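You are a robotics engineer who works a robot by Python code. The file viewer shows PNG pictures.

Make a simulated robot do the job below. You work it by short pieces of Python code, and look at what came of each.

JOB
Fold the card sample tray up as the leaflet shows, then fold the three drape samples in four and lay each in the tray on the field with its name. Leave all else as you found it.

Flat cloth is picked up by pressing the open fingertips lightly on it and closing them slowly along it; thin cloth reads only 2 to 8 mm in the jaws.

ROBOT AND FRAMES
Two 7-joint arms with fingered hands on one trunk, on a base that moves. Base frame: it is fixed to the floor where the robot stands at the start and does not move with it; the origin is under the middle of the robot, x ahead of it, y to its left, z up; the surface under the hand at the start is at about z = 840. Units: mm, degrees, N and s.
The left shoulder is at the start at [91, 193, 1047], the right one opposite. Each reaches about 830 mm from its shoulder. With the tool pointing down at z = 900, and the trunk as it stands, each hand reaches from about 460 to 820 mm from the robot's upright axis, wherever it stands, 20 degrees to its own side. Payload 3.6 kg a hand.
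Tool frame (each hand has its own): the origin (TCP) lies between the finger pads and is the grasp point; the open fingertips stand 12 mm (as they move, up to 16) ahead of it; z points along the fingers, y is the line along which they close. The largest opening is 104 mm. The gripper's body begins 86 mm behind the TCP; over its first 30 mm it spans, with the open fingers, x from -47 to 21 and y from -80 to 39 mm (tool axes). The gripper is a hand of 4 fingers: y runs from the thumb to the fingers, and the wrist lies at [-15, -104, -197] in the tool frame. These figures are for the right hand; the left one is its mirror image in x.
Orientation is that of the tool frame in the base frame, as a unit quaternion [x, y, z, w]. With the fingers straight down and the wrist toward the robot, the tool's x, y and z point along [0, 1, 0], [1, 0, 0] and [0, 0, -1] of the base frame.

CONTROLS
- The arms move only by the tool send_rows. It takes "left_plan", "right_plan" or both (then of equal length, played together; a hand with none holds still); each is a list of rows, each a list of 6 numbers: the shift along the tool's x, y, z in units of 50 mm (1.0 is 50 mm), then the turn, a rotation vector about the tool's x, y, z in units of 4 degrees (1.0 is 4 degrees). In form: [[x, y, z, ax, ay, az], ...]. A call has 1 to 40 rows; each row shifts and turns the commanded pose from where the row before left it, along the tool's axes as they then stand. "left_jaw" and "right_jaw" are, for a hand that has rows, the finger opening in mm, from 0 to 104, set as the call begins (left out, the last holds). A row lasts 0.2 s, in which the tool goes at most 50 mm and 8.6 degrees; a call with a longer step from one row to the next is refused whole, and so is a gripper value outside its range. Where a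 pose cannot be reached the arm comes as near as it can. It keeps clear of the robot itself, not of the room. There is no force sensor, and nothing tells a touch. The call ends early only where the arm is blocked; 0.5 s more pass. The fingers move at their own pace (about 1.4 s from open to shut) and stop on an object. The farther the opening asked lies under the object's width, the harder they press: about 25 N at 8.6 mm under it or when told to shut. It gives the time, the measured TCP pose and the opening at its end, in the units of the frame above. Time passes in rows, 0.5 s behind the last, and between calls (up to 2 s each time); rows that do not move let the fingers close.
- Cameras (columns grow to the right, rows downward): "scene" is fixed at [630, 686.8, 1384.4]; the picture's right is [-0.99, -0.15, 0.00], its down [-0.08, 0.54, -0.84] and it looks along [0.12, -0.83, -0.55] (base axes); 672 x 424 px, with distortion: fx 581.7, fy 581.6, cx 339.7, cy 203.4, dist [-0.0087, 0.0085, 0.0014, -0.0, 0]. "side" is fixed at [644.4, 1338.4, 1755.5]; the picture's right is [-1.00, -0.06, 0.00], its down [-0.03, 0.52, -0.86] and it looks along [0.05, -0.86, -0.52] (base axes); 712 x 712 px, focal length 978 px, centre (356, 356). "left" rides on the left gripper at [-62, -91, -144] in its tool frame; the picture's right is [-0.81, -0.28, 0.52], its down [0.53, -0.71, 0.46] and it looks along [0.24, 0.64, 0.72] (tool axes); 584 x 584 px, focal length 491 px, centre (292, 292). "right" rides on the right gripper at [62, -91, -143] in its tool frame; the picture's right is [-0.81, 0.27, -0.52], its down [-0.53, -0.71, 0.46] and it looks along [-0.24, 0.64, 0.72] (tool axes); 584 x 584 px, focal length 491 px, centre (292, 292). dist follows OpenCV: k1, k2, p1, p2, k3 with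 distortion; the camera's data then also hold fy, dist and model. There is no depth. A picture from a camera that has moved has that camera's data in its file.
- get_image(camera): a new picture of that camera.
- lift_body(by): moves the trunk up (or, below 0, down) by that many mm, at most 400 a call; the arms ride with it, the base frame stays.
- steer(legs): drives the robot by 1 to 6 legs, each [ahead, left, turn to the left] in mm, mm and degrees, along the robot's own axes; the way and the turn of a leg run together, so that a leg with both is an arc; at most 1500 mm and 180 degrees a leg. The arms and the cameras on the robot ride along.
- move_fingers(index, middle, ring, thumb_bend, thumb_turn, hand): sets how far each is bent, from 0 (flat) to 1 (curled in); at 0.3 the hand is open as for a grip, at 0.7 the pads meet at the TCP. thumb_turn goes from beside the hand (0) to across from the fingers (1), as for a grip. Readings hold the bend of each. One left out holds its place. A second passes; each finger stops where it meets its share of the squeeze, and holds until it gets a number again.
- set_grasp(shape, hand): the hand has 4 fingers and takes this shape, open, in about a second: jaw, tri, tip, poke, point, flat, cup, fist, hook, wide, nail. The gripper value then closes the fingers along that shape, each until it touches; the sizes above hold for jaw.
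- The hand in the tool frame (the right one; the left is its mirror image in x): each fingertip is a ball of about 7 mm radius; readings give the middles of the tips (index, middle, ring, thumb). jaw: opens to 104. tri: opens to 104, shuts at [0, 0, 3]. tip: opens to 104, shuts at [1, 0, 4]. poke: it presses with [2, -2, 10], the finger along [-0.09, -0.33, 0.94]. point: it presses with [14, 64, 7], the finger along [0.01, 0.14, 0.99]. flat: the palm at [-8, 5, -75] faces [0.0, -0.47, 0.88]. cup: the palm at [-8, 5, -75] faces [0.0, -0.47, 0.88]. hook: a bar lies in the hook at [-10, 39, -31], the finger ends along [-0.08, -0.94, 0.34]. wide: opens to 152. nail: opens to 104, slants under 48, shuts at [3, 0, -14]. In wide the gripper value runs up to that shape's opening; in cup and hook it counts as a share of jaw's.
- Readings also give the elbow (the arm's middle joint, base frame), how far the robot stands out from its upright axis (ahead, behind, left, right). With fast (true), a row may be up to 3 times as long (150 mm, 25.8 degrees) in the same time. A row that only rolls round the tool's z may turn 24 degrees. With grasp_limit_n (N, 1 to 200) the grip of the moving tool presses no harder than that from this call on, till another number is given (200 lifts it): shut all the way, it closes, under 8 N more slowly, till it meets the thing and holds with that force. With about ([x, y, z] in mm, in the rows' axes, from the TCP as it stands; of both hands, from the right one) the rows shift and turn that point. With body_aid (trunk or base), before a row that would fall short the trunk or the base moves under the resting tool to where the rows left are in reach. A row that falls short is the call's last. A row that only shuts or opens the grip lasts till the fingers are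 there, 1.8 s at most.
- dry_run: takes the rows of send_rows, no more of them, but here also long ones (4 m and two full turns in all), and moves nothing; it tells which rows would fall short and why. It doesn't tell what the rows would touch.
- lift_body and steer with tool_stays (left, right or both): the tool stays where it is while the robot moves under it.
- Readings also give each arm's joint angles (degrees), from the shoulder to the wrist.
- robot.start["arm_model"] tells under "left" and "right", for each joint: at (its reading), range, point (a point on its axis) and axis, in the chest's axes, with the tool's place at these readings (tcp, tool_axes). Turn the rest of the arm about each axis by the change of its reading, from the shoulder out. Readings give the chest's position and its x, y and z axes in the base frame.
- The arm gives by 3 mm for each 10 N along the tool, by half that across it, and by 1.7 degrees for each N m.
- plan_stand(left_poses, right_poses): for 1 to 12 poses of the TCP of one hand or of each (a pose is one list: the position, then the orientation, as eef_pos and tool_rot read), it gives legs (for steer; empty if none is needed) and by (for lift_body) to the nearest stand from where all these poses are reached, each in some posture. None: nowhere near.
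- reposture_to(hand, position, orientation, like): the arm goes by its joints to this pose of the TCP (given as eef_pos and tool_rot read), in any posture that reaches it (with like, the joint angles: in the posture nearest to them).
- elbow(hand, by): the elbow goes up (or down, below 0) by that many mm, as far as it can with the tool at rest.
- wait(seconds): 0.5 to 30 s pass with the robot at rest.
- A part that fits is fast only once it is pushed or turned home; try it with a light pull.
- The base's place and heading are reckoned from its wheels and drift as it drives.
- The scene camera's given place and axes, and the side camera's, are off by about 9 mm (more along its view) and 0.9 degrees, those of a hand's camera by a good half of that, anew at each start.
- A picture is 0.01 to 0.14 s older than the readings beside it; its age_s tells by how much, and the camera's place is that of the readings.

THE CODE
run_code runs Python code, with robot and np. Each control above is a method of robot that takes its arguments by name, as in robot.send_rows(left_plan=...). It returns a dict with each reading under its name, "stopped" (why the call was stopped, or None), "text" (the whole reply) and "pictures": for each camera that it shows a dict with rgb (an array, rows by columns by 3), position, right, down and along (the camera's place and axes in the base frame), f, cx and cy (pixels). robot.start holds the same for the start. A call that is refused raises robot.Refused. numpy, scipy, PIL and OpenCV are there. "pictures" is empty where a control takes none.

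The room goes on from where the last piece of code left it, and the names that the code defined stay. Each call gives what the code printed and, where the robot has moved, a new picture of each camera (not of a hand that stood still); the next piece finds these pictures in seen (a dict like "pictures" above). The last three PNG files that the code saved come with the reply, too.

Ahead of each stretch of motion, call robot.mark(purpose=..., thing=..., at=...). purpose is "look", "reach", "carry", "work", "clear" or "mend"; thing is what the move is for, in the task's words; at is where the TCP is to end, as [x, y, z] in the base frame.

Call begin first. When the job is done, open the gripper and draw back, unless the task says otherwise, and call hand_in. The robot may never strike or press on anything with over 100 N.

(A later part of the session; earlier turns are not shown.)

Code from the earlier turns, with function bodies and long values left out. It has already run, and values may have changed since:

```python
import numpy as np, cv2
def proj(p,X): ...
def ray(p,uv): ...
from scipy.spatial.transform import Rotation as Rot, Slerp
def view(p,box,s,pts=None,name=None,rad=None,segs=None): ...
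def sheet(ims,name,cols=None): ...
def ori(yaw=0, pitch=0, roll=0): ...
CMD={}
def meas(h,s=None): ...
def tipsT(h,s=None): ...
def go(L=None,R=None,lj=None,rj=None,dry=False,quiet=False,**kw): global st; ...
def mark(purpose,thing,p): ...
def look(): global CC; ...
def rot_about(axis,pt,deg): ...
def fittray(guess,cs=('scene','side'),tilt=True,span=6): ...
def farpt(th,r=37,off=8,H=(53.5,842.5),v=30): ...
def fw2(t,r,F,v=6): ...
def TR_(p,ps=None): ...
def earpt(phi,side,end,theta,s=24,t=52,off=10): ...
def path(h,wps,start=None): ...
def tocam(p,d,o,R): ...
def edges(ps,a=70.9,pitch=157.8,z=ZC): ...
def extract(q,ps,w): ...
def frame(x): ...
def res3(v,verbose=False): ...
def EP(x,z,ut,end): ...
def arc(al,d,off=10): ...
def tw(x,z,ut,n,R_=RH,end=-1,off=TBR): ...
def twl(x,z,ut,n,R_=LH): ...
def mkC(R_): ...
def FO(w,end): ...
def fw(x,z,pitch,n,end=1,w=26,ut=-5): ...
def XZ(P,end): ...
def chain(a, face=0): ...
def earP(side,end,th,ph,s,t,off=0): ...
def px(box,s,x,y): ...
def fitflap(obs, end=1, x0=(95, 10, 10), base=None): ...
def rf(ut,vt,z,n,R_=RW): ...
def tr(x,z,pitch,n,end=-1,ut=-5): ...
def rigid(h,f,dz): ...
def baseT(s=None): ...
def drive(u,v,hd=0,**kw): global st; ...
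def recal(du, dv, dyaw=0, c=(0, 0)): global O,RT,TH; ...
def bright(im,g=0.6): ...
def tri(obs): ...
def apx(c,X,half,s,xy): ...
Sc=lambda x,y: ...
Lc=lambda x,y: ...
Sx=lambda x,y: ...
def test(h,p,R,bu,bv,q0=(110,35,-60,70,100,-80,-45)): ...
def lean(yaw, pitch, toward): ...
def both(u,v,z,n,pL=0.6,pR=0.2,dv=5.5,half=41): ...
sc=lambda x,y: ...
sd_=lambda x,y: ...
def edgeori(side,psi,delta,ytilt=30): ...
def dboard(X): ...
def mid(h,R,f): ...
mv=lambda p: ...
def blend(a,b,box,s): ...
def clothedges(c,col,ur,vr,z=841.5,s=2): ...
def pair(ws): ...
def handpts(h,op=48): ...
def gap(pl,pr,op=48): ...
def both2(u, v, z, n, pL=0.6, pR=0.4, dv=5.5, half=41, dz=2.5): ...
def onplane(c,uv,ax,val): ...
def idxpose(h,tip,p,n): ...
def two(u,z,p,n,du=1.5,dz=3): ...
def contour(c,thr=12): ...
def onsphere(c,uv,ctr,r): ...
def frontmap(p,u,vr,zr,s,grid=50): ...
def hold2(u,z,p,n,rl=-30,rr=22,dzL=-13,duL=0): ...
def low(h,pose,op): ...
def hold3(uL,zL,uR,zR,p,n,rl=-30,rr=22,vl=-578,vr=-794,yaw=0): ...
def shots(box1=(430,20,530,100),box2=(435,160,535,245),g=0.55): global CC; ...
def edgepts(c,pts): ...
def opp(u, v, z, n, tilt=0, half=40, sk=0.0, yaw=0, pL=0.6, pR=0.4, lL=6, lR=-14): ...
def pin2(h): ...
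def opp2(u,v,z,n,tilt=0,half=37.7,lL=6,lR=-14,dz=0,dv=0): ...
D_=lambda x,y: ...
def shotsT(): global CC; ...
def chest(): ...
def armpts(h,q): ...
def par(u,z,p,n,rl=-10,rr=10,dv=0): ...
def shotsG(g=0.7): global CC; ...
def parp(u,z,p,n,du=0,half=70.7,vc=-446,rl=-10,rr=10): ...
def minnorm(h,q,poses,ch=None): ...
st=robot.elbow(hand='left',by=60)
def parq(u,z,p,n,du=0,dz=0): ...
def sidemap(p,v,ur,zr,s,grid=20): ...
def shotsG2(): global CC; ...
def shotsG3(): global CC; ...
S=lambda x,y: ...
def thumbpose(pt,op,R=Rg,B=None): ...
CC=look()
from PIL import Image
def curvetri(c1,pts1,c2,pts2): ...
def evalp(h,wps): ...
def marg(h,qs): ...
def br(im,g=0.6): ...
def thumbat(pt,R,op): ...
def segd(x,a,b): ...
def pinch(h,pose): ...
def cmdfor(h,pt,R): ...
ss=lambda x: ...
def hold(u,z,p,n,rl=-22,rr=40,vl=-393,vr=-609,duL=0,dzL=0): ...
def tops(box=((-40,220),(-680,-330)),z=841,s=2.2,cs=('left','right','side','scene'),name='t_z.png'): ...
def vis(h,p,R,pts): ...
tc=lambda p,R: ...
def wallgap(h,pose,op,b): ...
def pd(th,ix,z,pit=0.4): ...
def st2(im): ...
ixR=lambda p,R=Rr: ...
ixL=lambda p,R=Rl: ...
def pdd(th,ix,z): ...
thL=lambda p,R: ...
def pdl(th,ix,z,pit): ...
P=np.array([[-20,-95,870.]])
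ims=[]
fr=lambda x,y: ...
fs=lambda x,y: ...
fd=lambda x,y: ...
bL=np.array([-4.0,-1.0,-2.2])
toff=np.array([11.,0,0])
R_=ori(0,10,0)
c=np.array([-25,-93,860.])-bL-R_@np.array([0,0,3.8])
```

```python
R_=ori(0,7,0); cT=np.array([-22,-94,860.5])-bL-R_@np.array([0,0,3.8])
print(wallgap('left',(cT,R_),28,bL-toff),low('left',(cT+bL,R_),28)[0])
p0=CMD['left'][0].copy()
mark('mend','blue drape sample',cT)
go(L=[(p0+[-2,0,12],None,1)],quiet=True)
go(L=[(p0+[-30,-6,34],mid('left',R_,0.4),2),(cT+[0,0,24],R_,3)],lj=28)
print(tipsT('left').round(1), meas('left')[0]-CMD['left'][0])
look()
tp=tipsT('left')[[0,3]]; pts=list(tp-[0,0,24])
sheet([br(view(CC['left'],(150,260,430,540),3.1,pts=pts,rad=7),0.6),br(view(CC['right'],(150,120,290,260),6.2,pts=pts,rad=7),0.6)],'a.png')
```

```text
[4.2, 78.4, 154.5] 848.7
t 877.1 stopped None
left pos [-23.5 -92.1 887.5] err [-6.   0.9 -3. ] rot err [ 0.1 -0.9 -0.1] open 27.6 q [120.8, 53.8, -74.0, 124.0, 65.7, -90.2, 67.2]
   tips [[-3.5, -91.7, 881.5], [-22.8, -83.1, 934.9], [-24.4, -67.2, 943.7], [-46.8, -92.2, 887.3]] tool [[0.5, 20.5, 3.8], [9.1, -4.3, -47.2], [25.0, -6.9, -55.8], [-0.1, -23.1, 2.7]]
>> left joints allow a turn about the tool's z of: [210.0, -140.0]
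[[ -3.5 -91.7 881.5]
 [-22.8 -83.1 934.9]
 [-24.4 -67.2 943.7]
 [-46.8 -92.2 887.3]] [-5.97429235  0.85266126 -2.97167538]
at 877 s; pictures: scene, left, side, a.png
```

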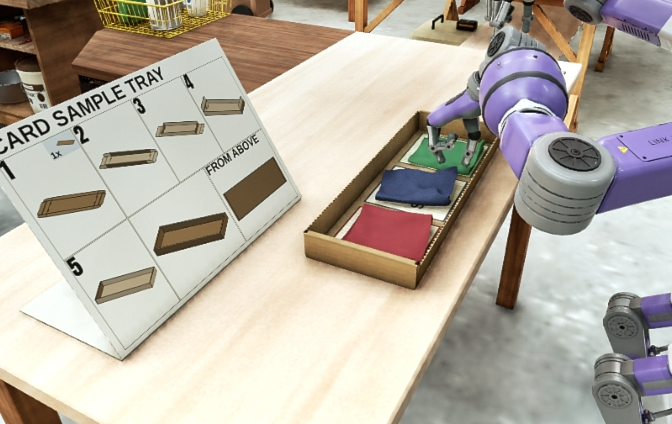

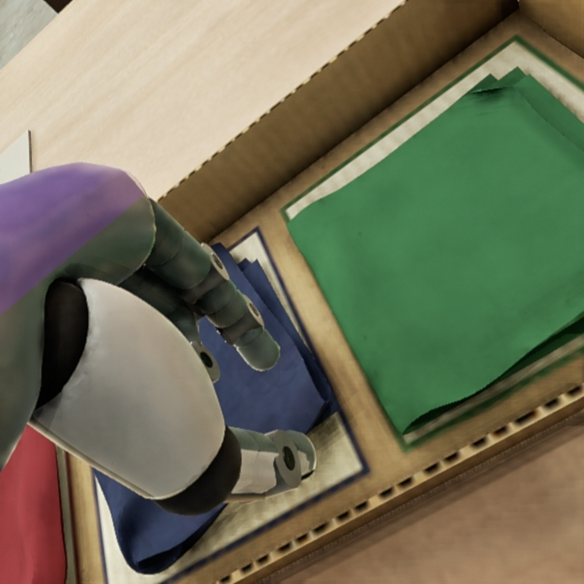

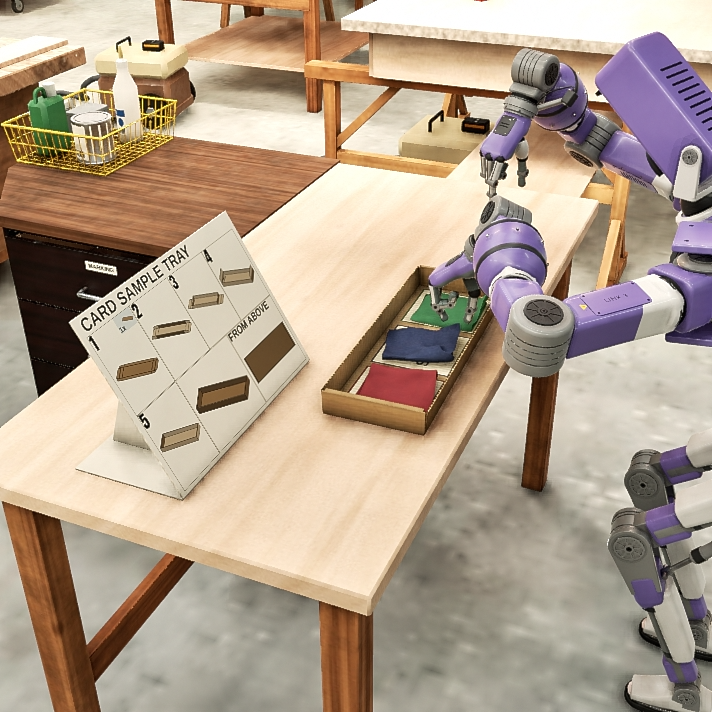

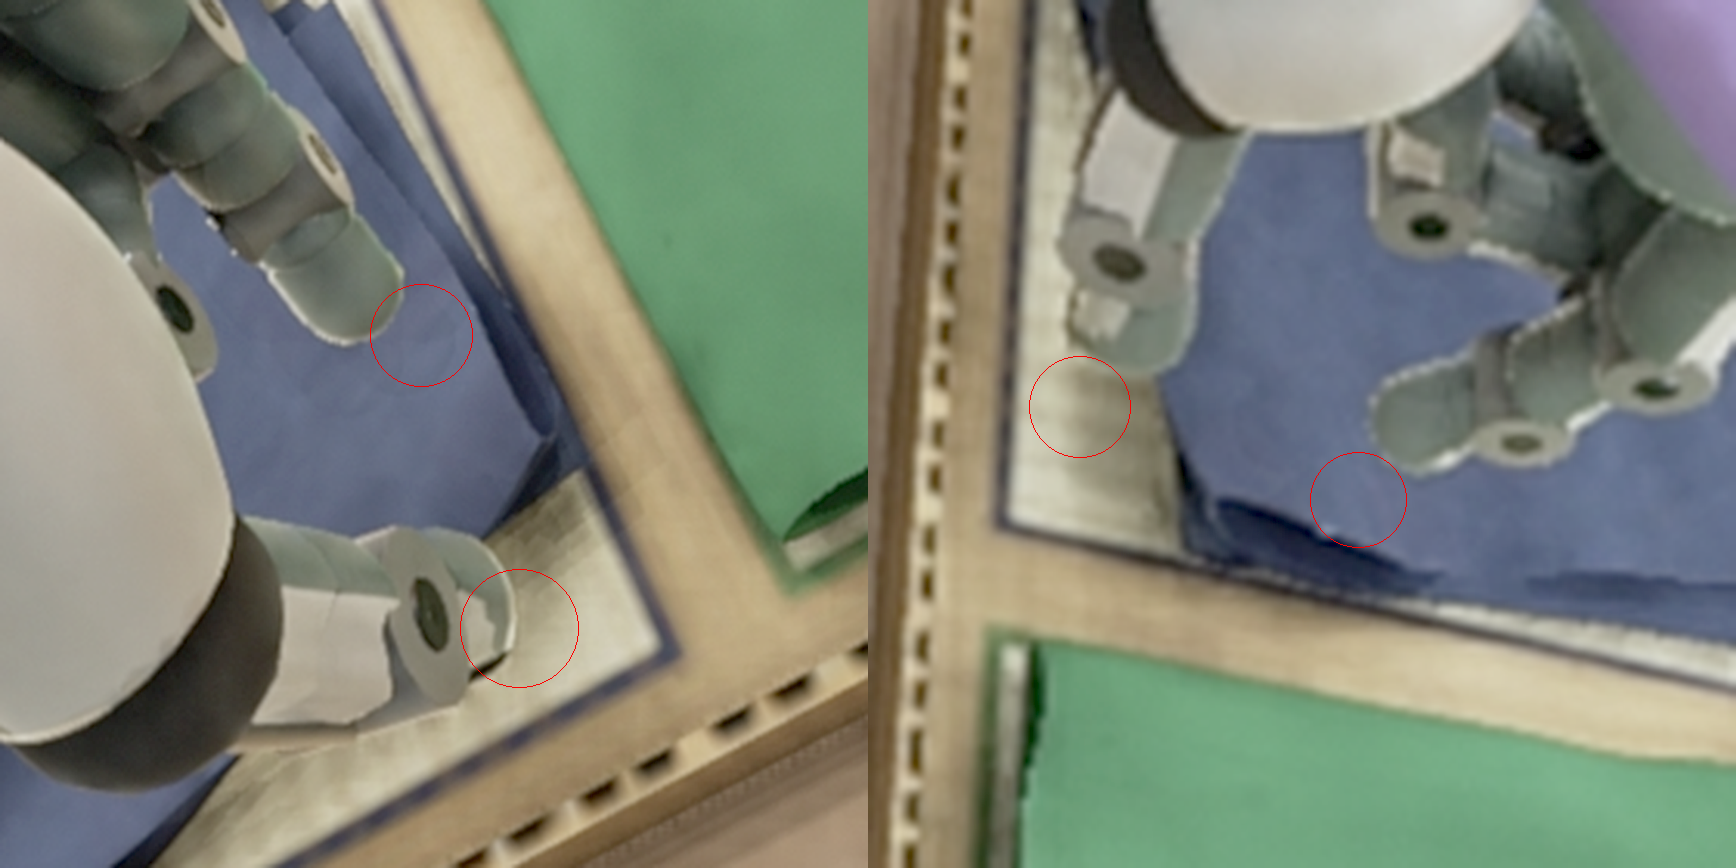

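```python
p0=CMD['left'][0].copy()
go(L=[(p0+[3,0.5,-24.5],None,3)],quiet=True)
print(tipsT('left').round(1))
go(L=[(None,None,6)],lj=0,grasp_limit_n=7.9)
look()
sheet([br(view(CC['left'],(150,260,430,540),3.1),0.6),br(view(CC['right'],(150,120,290,260),6.2),0.6)],'a.png')
```

```text
[[ -1.1 -91.4 856.7]
 [-20.1 -82.7 910.1]
 [-21.8 -66.8 918.9]
 [-44.3 -92.  862.6]]
t 880.0 stopped None
left pos [-21.1 -91.8 862.7] err [-6.5  0.7 -3.3] rot err [-0.1 -0.7 -0. ] open 0.0 q [117.6, 53.9, -75.4, 123.8, 62.2, -87.8, 67.4]
   tips [[-16.0, -93.0, 856.3], [-19.8, -83.0, 912.7], [-22.4, -66.1, 920.9], [-28.3, -91.9, 859.0]] tool [[-1.2, 5.8, 5.8], [8.8, -4.2, -49.8], [25.6, -7.7, -57.7], [-0.1, -6.8, 4.5]]
>> left joints allow a turn about the tool's z of: [210.0, -140.0]
at 881 s; pictures: scene, left, side, a.png
```

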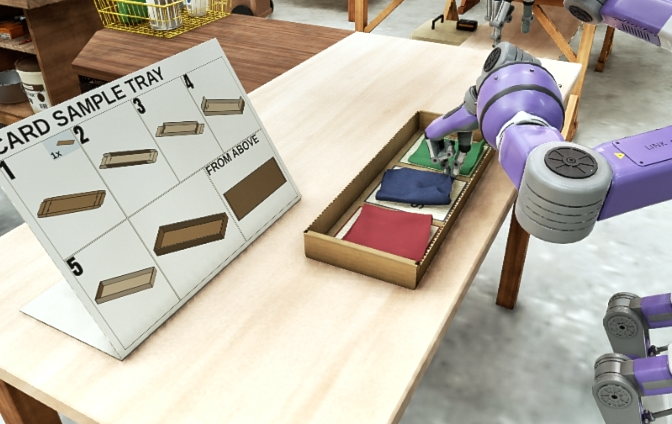

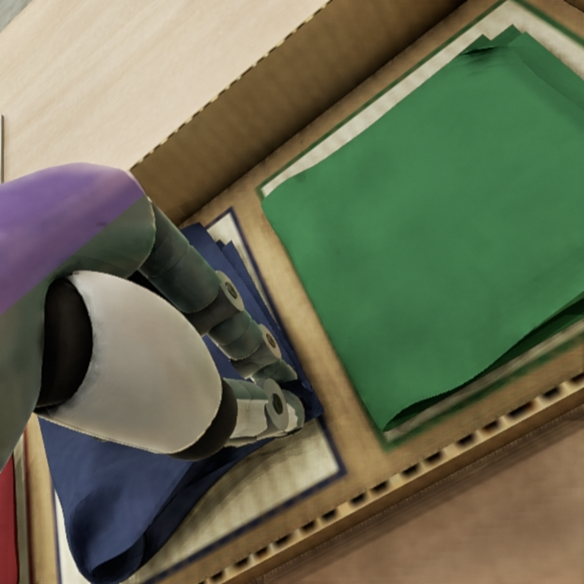

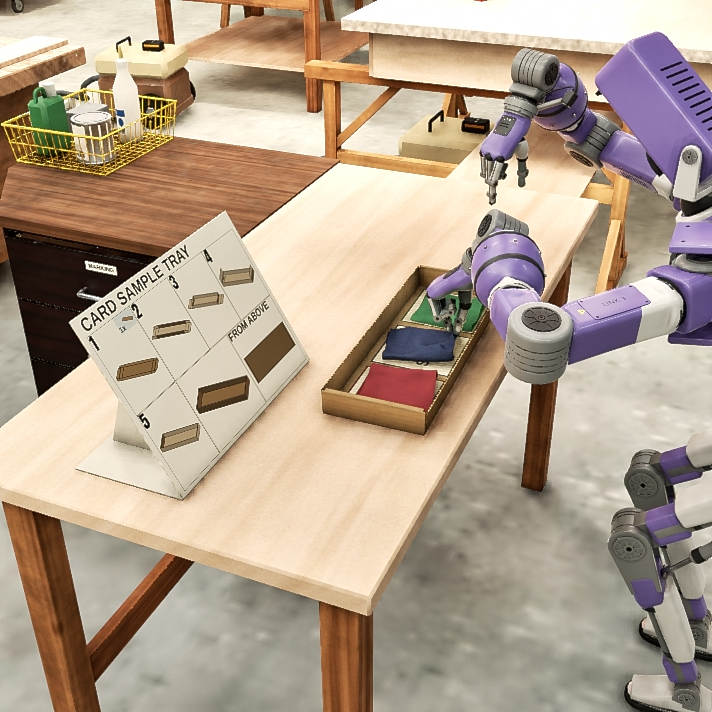

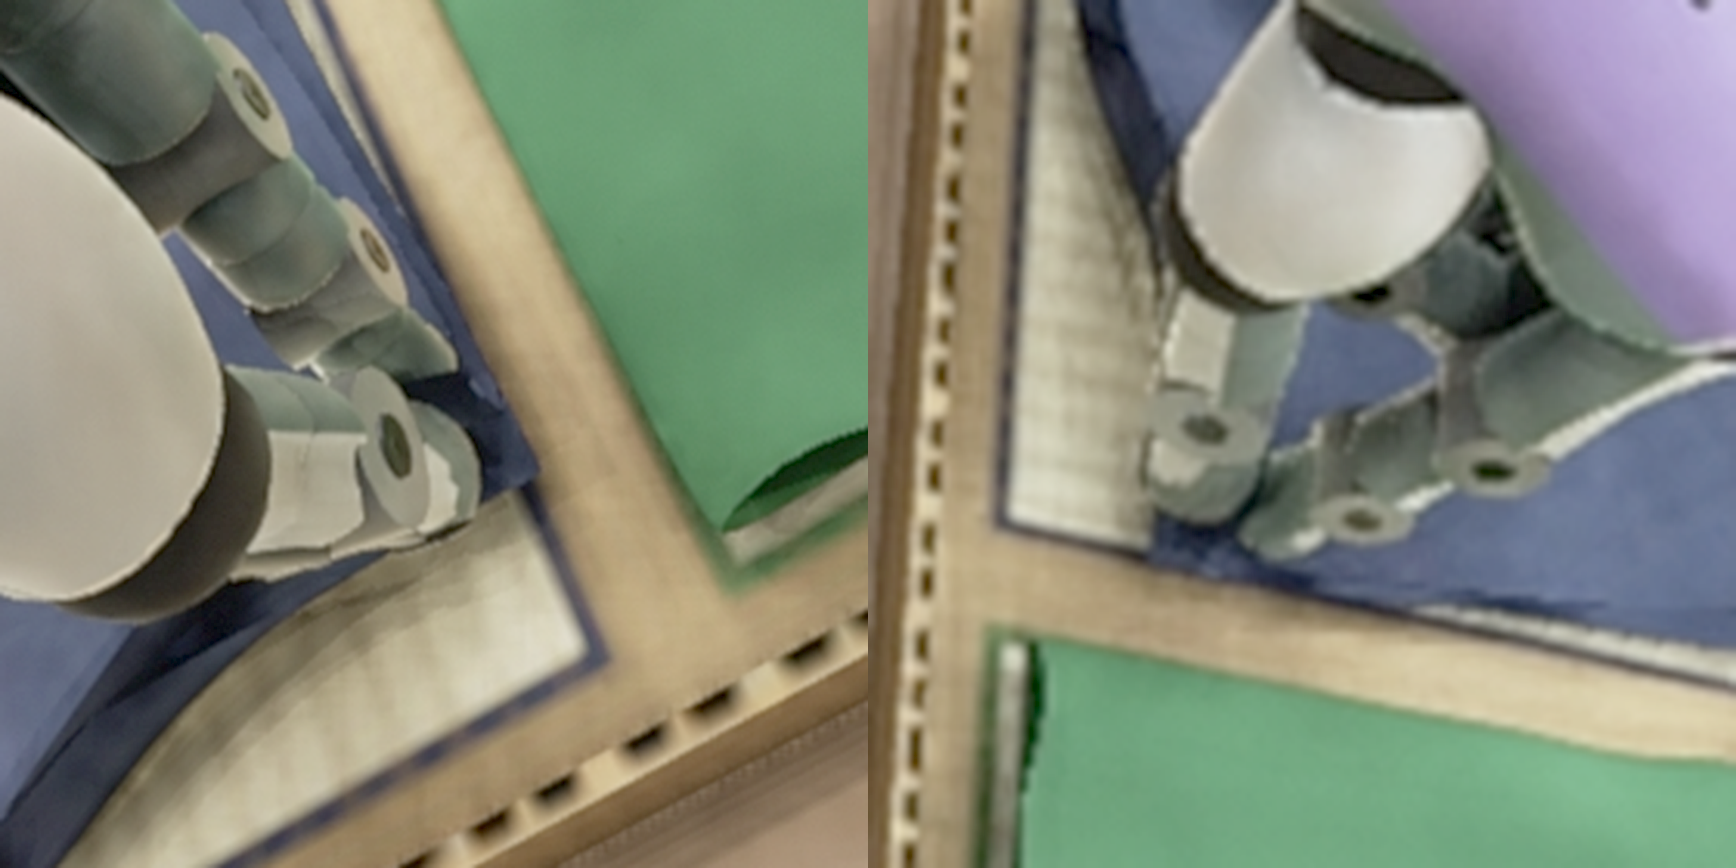

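```python
p0=CMD['left'][0].copy()
for Rend in (ori(-10,-10,-45),ori(-20,-20,-45),ori(0,-15,-50)):
    wps=[(p0+[8,8,60],ori(0,5,-5),3),((10,-50,1040),Slerp([0,1],Rot.from_matrix([ori(0,5,-5),Rend]))(0.5).as_matrix(),5),((25,-40,1190),Rend,6)]
    evalp('left',wps); go(L=wps,dry=True)
```

```text
left q end [132.  58. -48.  85. 109. -77.  37.] min/max q6 -88 -76 elbow [-256.  195. 1084.] min elbow z 1030.0
left rows 14 max step [28.4  4.4]
every row is in reach
left fingertips at the last pose, as now bent (base frame): [[632.0, -222.0, 1187.0], [645.0, -168.0, 1221.0], [653.0, -153.0, 1215.0], [622.0, -214.0, 1184.0]]
left q end [127.  58. -45.  82. 118. -72.  20.] min/max q6 -88 -71 elbow [-256.  197. 1070.] min elbow z 1030.0
left rows 14 max step [28.4  5.3]
every row is in reach
left fingertips at the last pose, as now bent (base frame): [[631.0, -222.0, 1188.0], [648.0, -168.0, 1219.0], [660.0, -155.0, 1213.0], [623.0, -213.0, 1183.0]]
left q end [128.  65. -47.  97. 103. -65.  48.] min/max q6 -88 -65 elbow [-287.  216. 1069.] min elbow z 1030.0
left rows 14 max step [28.4  4.9]
every row is in reach
left fingertips at the last pose, as now bent (base frame): [[633.0, -222.0, 1188.0], [636.0, -163.0, 1216.0], [642.0, -148.0, 1208.0], [623.0, -215.0, 1184.0]]
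at 881 s; pictures: scene, side
```

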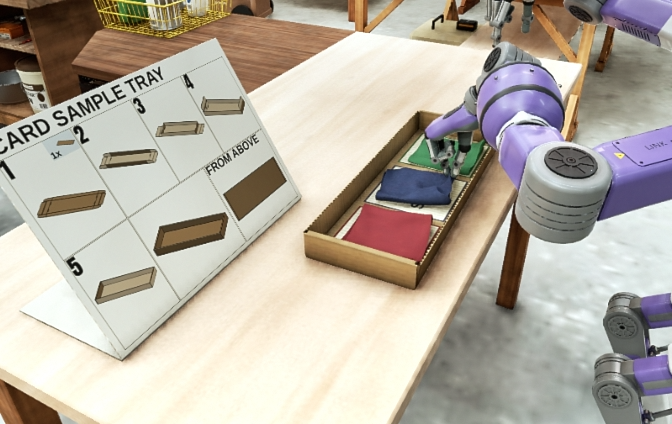

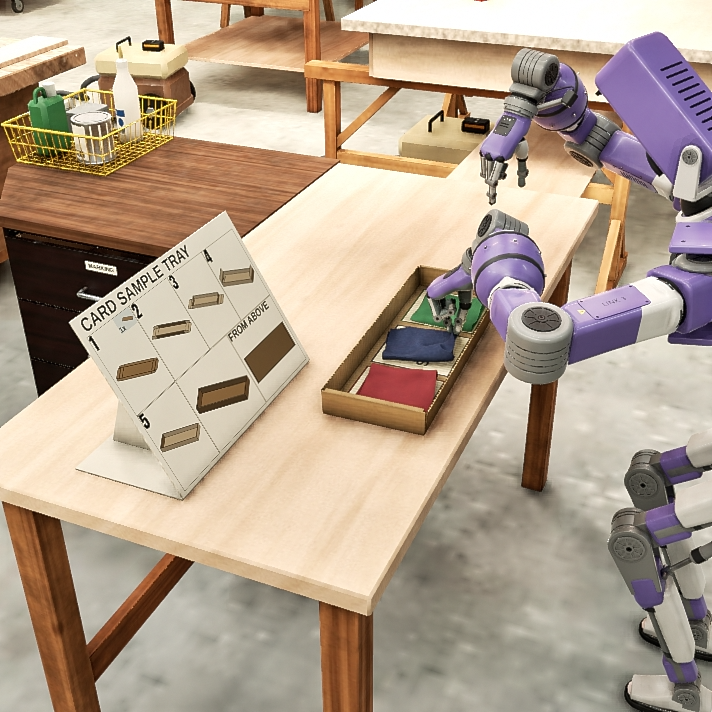

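```python
Rend=ori(0,-10,-45)
wps=[(p0+[8,8,60],ori(0,5,-5),3),((10,-50,1040),Slerp([0,1],Rot.from_matrix([ori(0,5,-5),Rend]))(0.5).as_matrix(),6),((25,-40,1190),Rend,6)]
PL=path('left',wps)
mark('mend','blue drape sample',(25,-40,1190))
go(L=PL[:9])
look()
Image.fromarray(CC['right']['rgb']).resize((876,876)).save('a.png')
```

```text
t 883.5 stopped None
left pos [   3.8  -49.1 1035.1] err [-6.2  0.9 -4.9] rot err [-0.1 -0.6 -0.1] open 0.0 q [121.8, 67.1, -55.5, 113.3, 87.4, -74.8, 53.5]
   tips [[9.6, -54.2, 1031.7], [-0.3, -16.2, 1084.6], [-1.9, 2.0, 1083.8], [-2.7, -50.4, 1031.9]] tool [[-2.9, 5.8, 5.5], [8.7, -2.2, -58.9], [25.4, -4.3, -66.0], [-0.2, -6.6, 3.2]]
>> left joints allow a turn about the tool's z of: [130.0, -150.0]
at 884 s; pictures: scene, left, side, a.png
```

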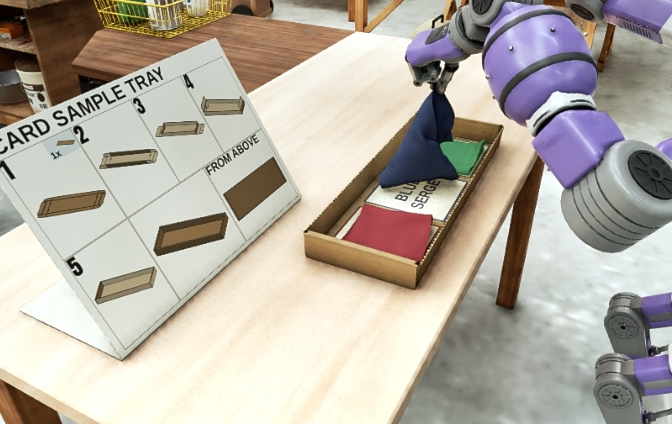

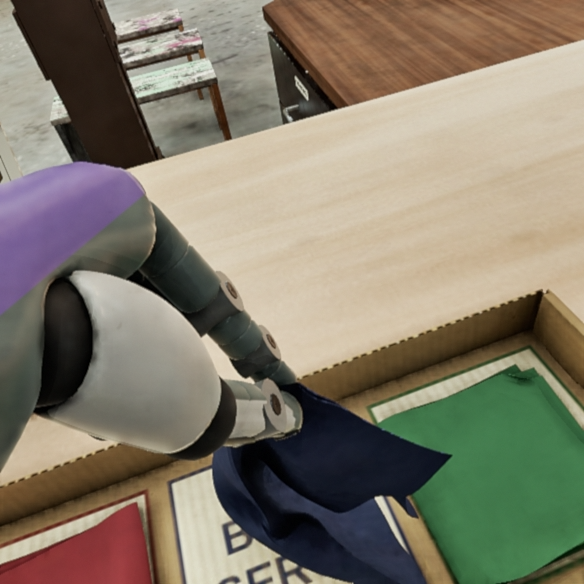

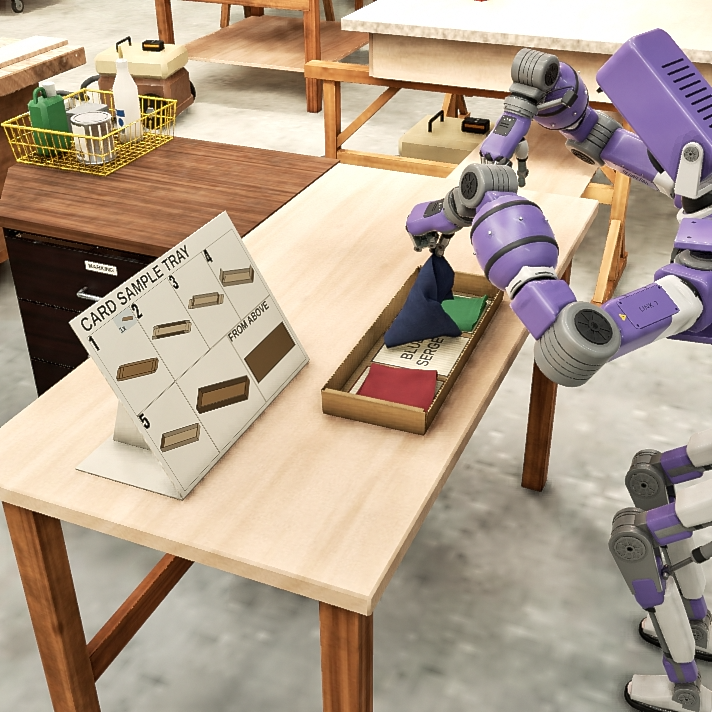

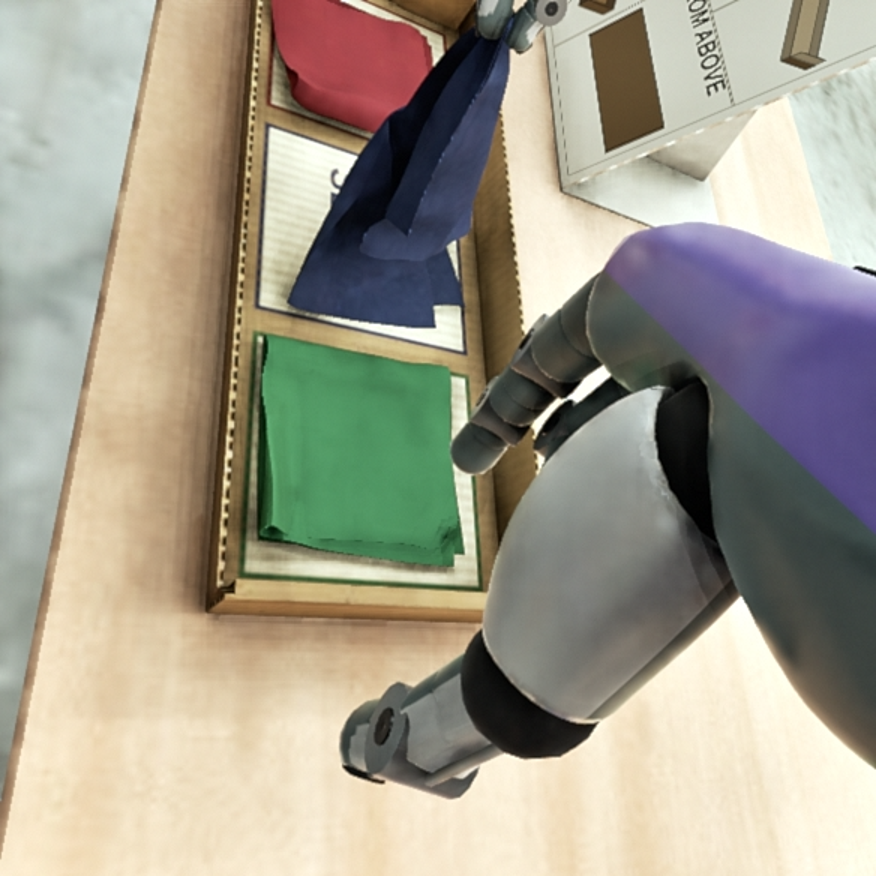

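```python
wl=[((20,-45,1150),Rend,4),((15,-90,1195),Rend,3),((-5,-225,1195),Rend,7)]
RR=ori(0,0,70)
wr=[((-50,-330,1075),mid('right',RR,0.3),4),((-35,-420,1110),RR,10)]
evalp('left',wl); evalp('right',wr)
PL=path('left',wl);PR=path('right',wr)
print([round(gap(a,b,40)) for a,b in zip(PL,PR)])
r=go(L=PL,R=PR,dry=True)
print(vis('right',*PR[-1],[(-5,-225,1190),(-5,-280,1090),(-5,-225,920)]), vis('left',*PL[-1],[(-5,-280,1090),(-5,-225,920)]))
```

```text
left q end [139.  43. -55. 108.  82. -73.  83.] min/max q6 -73 -68 elbow [-202.  138. 1121.] min elbow z 1060.0
right q end [ 90.  78. -27. 118. 115. -46.  62.] min/max q6 -97 -46 elbow [-355. -744. 1024.] min elbow z 1014.0
[205, 215, 228, 243, 250, 250, 247, 241, 232, 221, 211, 201, 193, 187]
left rows 14 max step [31.6  5.3]
right rows 14 max step [11.2  7.2]
every row is in reach
left fingertips at the last pose, as now bent (base frame): [[541.0, -385.0, 1192.0], [546.0, -329.0, 1227.0], [551.0, -314.0, 1220.0], [531.0, -378.0, 1189.0]]
right fingertips at the last pose, as now bent (base frame): [[493.0, -561.0, 1111.0], [432.0, -594.0, 1120.0], [425.0, -605.0, 1108.0], [412.0, -534.0, 1112.0]]
[[-43, 309], [144, 396], [256, 520]] [[360, 518], [228, 676]]
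at 884 s; pictures: scene, side
```

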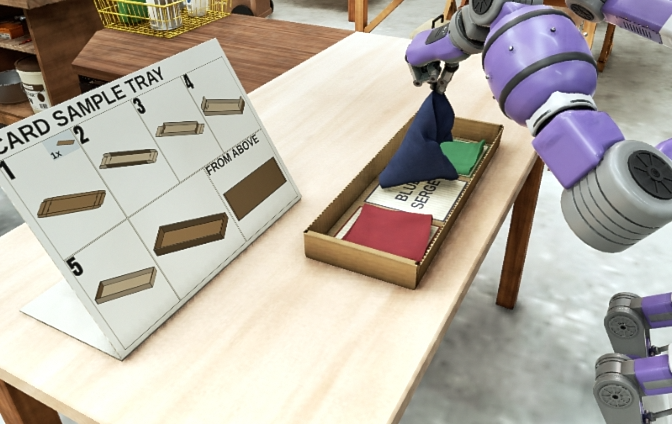

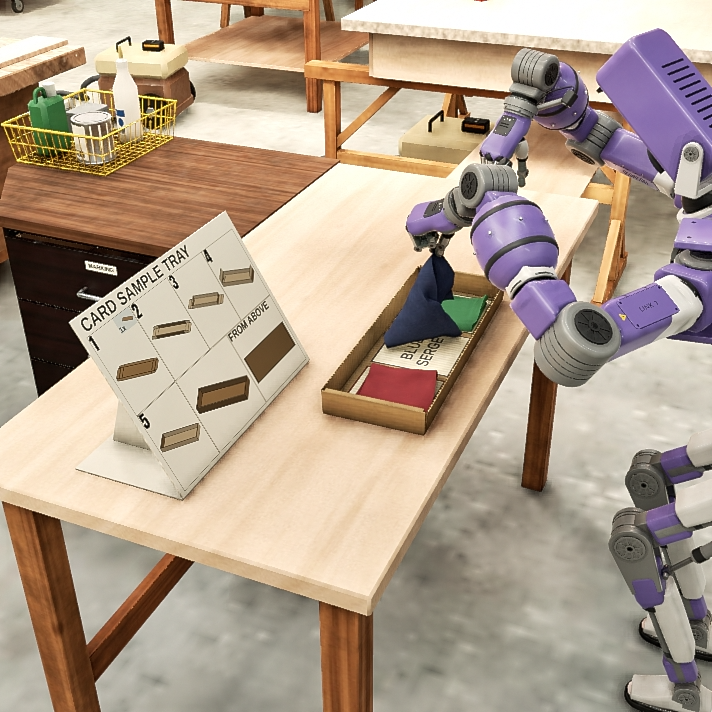

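```python
print([j['range'] for j in robot.start['arm_model']['left']['joints']] if 'joints' in robot.start['arm_model']['left'] else robot.start['arm_model']['left'])
Rend=ori(-10,-10,-45)
wl=[((20,-45,1150),Rend,4),((22,-90,1195),Rend,3),((25,-215,1195),Rend,7)]
wr=[((-45,-330,1075),mid('right',RR,0.3),4),((-5,-410,1115),RR,10)]
evalp('left',wl); evalp('right',wr)
mark('mend','blue drape sample',(105,-395,1195))
go(L=wl,R=wr,rj=45)
drive(-449,-433,0)
look()
```

```text
{'at': [128.81, 19.21, -54.71, 100.92, 60.1, -115.17, 64.83], 'range': [[-66.0, 170.0], [-23.0, 147.0], [-147.0, 147.0], [2.0, 144.0], [-164.0, 164.0], [-115.0, 115.0], [-172.0, 172.0]], 'point': [[20.0, 124.6, 0.0], [20.0, 192.6, 0.0], [88.9, 223.4, 55.4], [245.1, 272.8, 202.7], [238.7, 202.4, 268.7], [181.9, 42.0, 365.7], [234.4, 42.0, 349.1]], 'axis': [[0.0, -1.0, 0.0], [-0.6268, 0.0, 0.7792], [-0.7358, -0.329, -0.5919], [0.6597, -0.5456, -0.5169], [0.2896, 0.8191, -0.4951], [-0.2724, -0.4254, -0.8631], [-0.9536, -0.0001, 0.301]], 'slides': [False, False, False, False, False, False, False], 'tcp': [381.5, 27.0, 265.7], 'tool_axes': [[-0.0001, 1.0, 0.0], [0.8143, 0.0001, 0.5804], [0.5804, 0.0, -0.8143]]}
left q end [136.  42. -55.  96.  93. -68.  63.] min/max q6 -74 -68 elbow [-195.  133. 1111.] min elbow z 1059.0
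right q end [ 96.  69. -30. 113. 108. -50.  64.] min/max q6 -97 -50 elbow [-315. -728. 1010.] min elbow z 1009.0
t 887.6 stopped None
left pos [  17.2 -214.3 1191.6] err [-7.8  0.7 -3.4] rot err [-0.  -0.6 -0. ] open 0.0 q [136.5, 42.9, -55.2, 98.6, 92.7, -67.8, 63.8]
   tips [[21.3, -220.6, 1191.6], [16.9, -165.8, 1226.1], [19.0, -149.0, 1219.1], [10.9, -215.0, 1187.2]] tool [[-3.2, 5.1, 4.6], [8.7, -2.2, -58.9], [25.4, -4.3, -66.0], [1.0, -6.8, 3.5]]
right pos [  -4.2 -406.3 1117.2] err [0.8 3.7 2.2] rot err [0.3 0.5 0.6] open 44.7 q [97.2, 67.8, -30.2, 111.9, 107.7, -52.0, 65.1]
   tips [[24.5, -402.8, 1115.6], [-6.9, -453.0, 1125.3], [-11.0, -467.6, 1112.7], [-35.3, -404.2, 1115.9]] tool [[-0.2, 28.7, 3.5], [-8.2, -3.3, -46.7], [-24.9, -7.4, -56.1], [-0.6, -31.1, 2.8]]
>> left joints allow a turn about the tool's z of: [120.0, -110.0]
>> right joints allow a turn about the tool's z of: [130.0, -140.0]
leg [ 8.320e+01 -1.827e+02 -1.000e-01]
(array([-442.01605878, -438.12258907]), np.float64(-0.03580722359181365))
t 890.5 stopped None
left pos [ 101.2 -403.3 1192.2] err [-7.8  0.7 -3.4] rot err [-0.  -0.6 -0. ] open 0.0 q [136.4, 43.0, -55.2, 98.6, 92.8, -67.8, 63.7]
   tips [[105.4, -409.7, 1192.2], [100.9, -354.8, 1226.8], [103.1, -338.1, 1219.8], [94.9, -404.0, 1187.8]] tool [[-3.2, 5.1, 4.6], [8.7, -2.2, -58.9], [25.4, -4.3, -66.0], [1.0, -6.8, 3.5]]
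right pos [  78.9 -597.  1117.6] err [0.8 3.7 2.2] rot err [0.3 0.5 0.6] open 44.7 q [97.2, 67.8, -30.2, 112.0, 107.7, -52.1, 65.1]
   tips [[107.6, -593.6, 1116.0], [75.9, -643.7, 1125.8], [71.8, -658.2, 1113.3], [47.8, -594.7, 1116.3]] tool [[-0.2, 28.7, 3.5], [-8.2, -3.3, -46.7], [-24.9, -7.4, -56.1], [-0.6, -31.1, 2.8]]
at 894 s; pictures: scene, right, left, side
```

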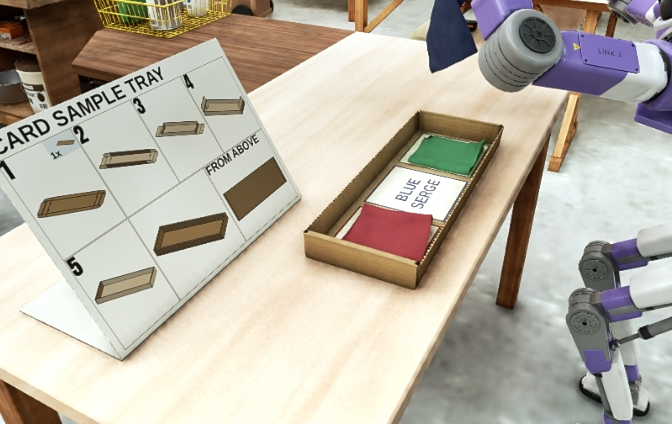

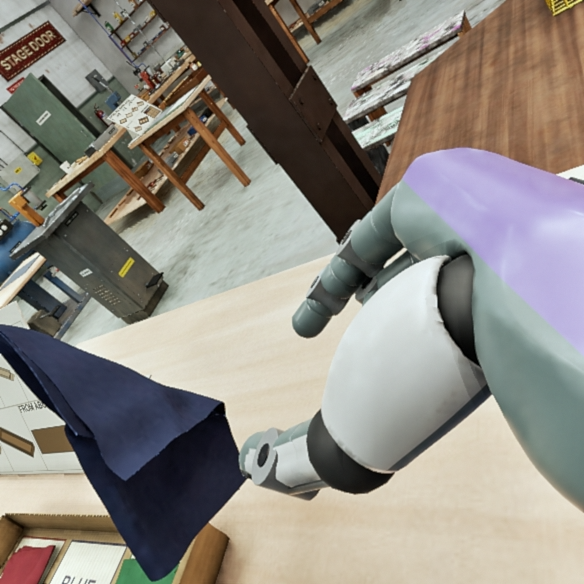

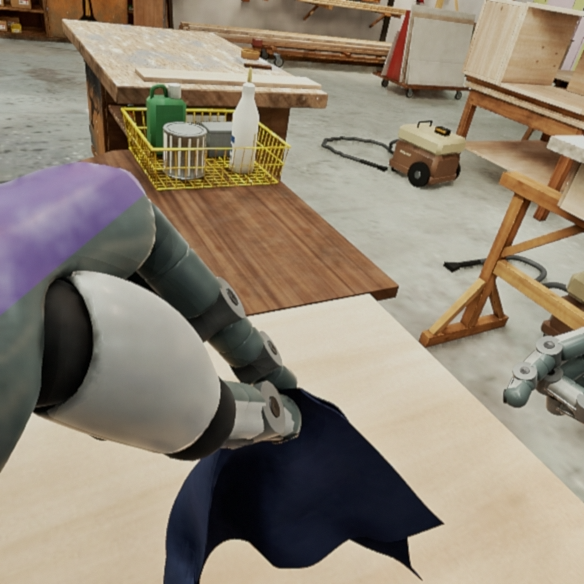

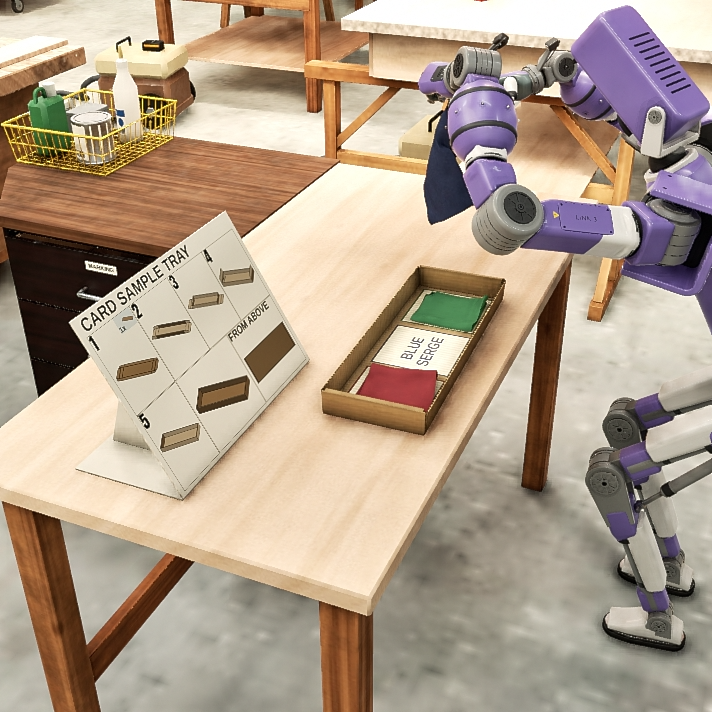

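```python
sheet([br(view(CC['left'],(150,360,470,584),3.2),0.4),br(view(CC['right'],(0,310,280,584),3.4),0.4)],'a.png')
for c in CC: print(c,CC[c]['position'].round())
```

```text
scene [-279.  805. 1380.]
side [-482. 1409. 1747.]
left [-1.00e+00 -3.36e+02  1.32e+03]
right [ -14. -712. 1225.]
at 894 s; pictures: none, as the robot has not moved
```

View /workdir/runs/start0/a.png

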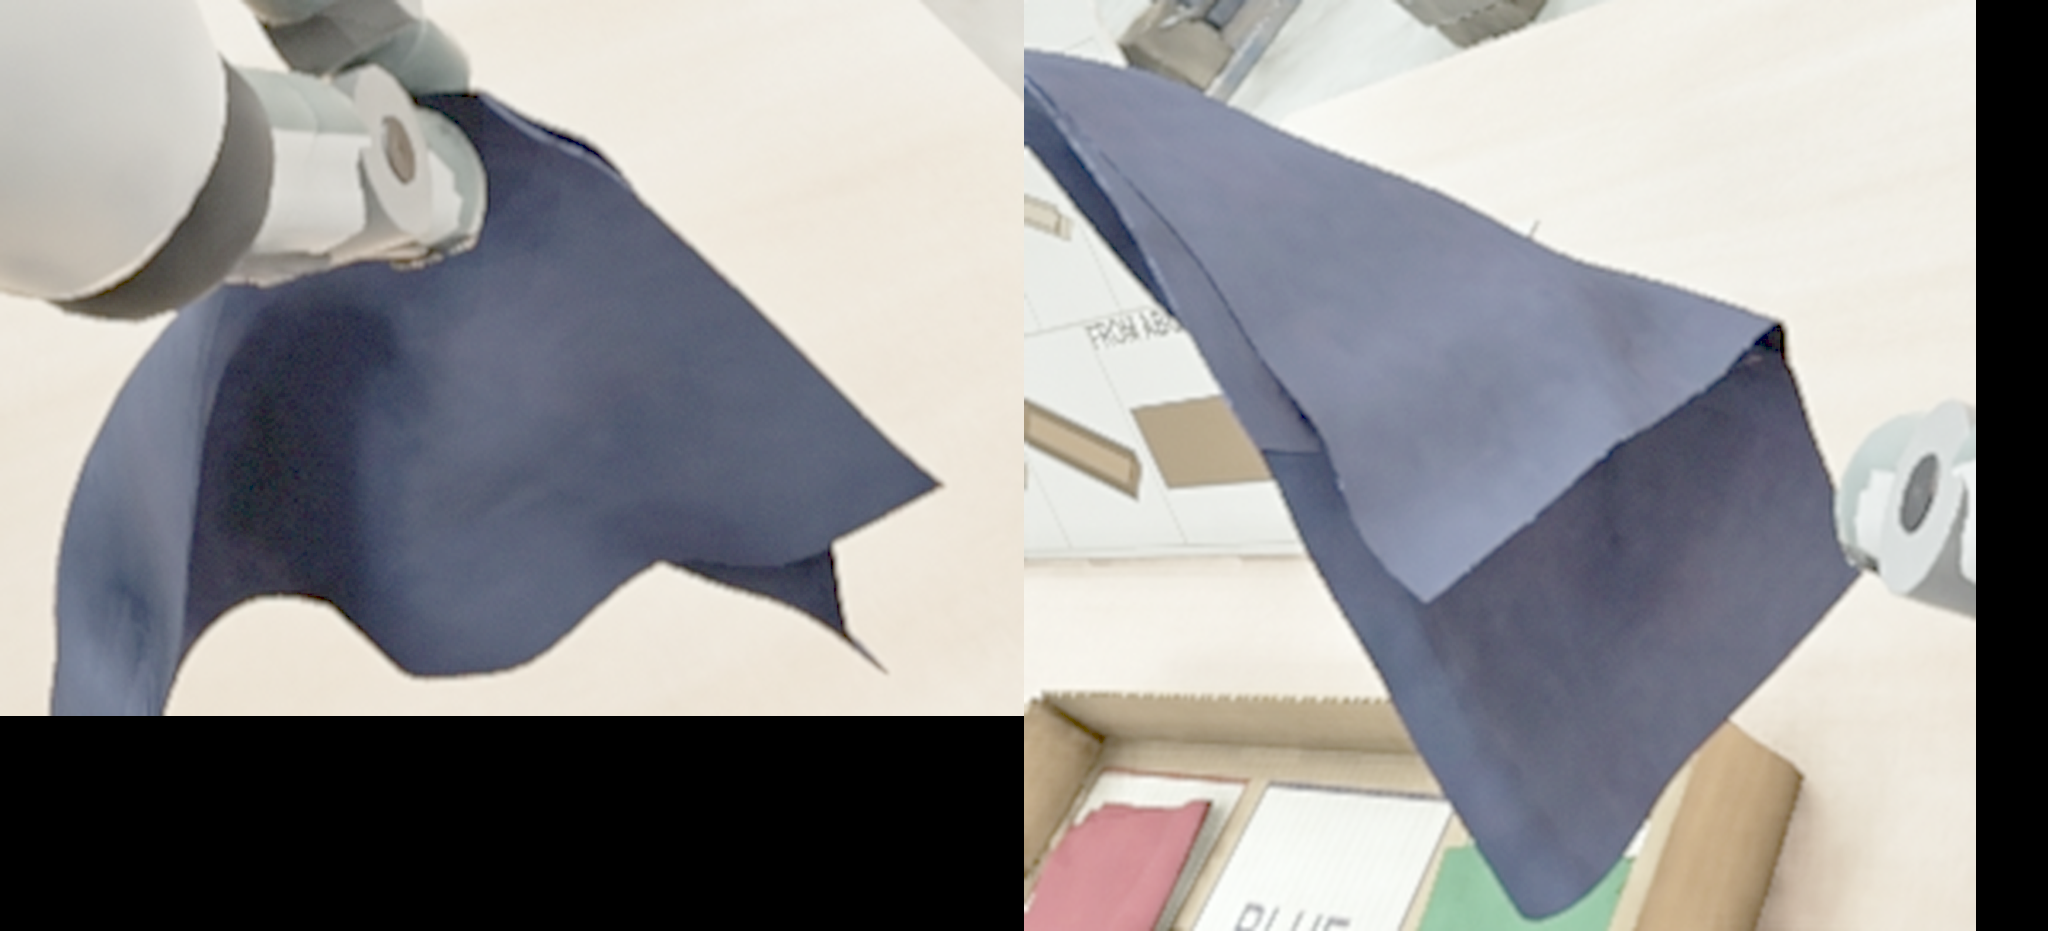

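```python
fl=lambda x,y:(150+x/3.2-0.5,360+y/3.2-0.5)
fr=lambda x,y:((x-1024)/3.4-0.5,310+y/3.4-0.5)
A=tipsT('left')[[0,3]].mean(0); print(A)
for a,b in (((943,485),(1265,450)),((888,672),(1428,603))):
    X,e=tri([('left',fl(*a)),('right',fr(*b))]); print(X,e,np.linalg.norm(X-A))
print('edge 4 up'); curvetri('left',[fl(845,630),fl(832,545)],'right',[fr(1428,603),fr(1365,540),fr(1320,440),fr(1255,350),fr(1170,220)])
print('edge 4 along'); curvetri('left',[fl(800,603),fl(720,578),fl(665,562)],'right',[fr(1428,603),fr(1520,528),fr(1620,445),fr(1700,390),fr(1775,325)])
print('edge 3 up'); curvetri('left',[fl(850,395),fl(750,298),fl(630,185)],'right',[fr(1265,450),fr(1225,385),fr(1175,310),fr(1120,200),fr(1040,90)])
print('edge 3 along'); curvetri('left',[fl(890,513),fl(830,543)],'right',[fr(1265,450),fr(1320,452),fr(1400,450)])
```

```text
[ 100.14480699 -406.84323137 1189.98280145]
[  58.1 -476.1 1132.3] [13.3, 11.3] 99.45637927863403
[  51.9 -474.6 1097.2] [10.9, 9.2] 124.60814315945875
edge 4 up
(413.5625, 556.375) [  58.9 -463.7 1113.5] 0.2 1.62 104
(409.5, 529.8125) [  65.2 -462.1 1125.7] 0.3 2.46 92
edge 4 along
(399.5, 547.9375) [  73.9 -478.  1084. ] 0.2 1.6 130
(374.5, 540.125) [  85.4 -473.  1075.8] 0.1 2.1 133
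(357.3125, 535.125) [  93.9 -469.5 1069.1] 0.2 2.54 136
edge 3 up
(415.125, 482.9375) [  70.9 -459.9 1152.8] 0.3 2.38 71
(383.875, 452.625) [  82.  -448.6 1164.2] 0.3 3.24 52
(346.375, 417.3125) [  93.4 -434.3 1178.5] 0.2 4.14 31
edge 3 along
(427.625, 519.8125) [  72.8 -491.4 1098.4] 8.4 3.98 128
(408.875, 529.1875) [  75.4 -482.7 1093.2] 5.1 3.98 125
at 894 s; pictures: none, as the robot has not moved
```

```python
for a in ((943,485),(888,672)):
  for b in ((1265,450),(1428,603),(1860,575),(1530,918)):
    X,e=tri([('left',fl(*a)),('right',fr(*b))]); print(a,b,X,e,round(np.linalg.norm(X-A)))
# epipolar lines in right picture
segs=[]
for a in ((943,485),(888,672)):
    d=ray(CC['left'],np.array(fl(*a))); d/=np.linalg.norm(d); segs.append([CC['left']['position']+t*d for t in (200,400)])
br(view(CC['right'],(0,310,280,584),4.5,segs=segs),0.4).save('a.png')
```

```text
(943, 485) (1265, 450) [  58.1 -476.1 1132.3] [13.3, 11.3] 99
(943, 485) (1428, 603) [  56.6 -491.  1109.6] [33.6, 31.7] 124
(943, 485) (1860, 575) [  76.3 -525.3 1065.7] [18.4, 20.0] 173
(943, 485) (1530, 918) [  44.5 -505.8 1089.7] [74.6, 80.8] 151
(888, 672) (1265, 450) [  53.7 -460.8 1123.2] [11.7, 9.0] 98
(888, 672) (1428, 603) [  51.9 -474.6 1097.2] [10.9, 9.2] 125
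(888, 672) (1860, 575) [  71.9 -508.1 1047.2] [6.0, 5.8] 177
(888, 672) (1530, 918) [  38.8 -488.4 1072.9] [56.3, 54.8] 155
at 894 s; pictures: a.png
```

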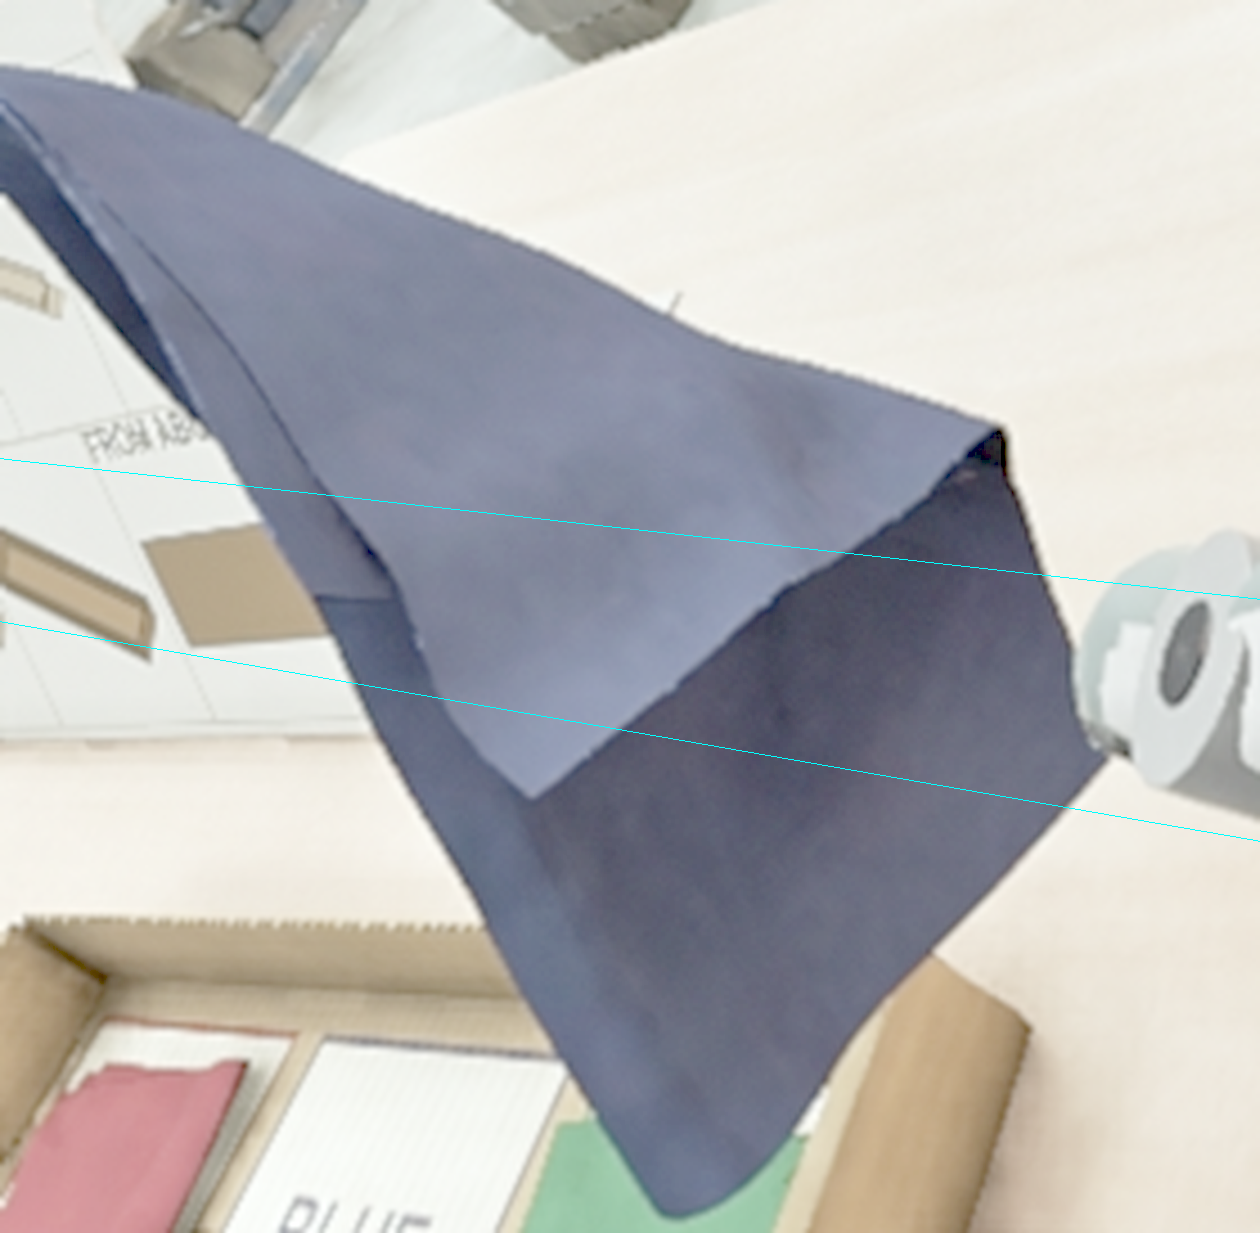

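```python
old=CC; look()
print(proj(CC['left'],tipsT('right')[[0]]), proj(CC['left'],tipsT('left')[[0,3]]))
sheet([br(view(CC['left'],(150,360,470,584),3.2),0.4),br(view(CC['right'],(0,310,280,584),3.4),0.4)],'a.png')
```

```text
[[521.6899849  397.78132301]] [[280.72490374 386.83766108]
 [278.31400611 420.33032719]]
at 895 s; pictures: none, as the robot has not moved
```

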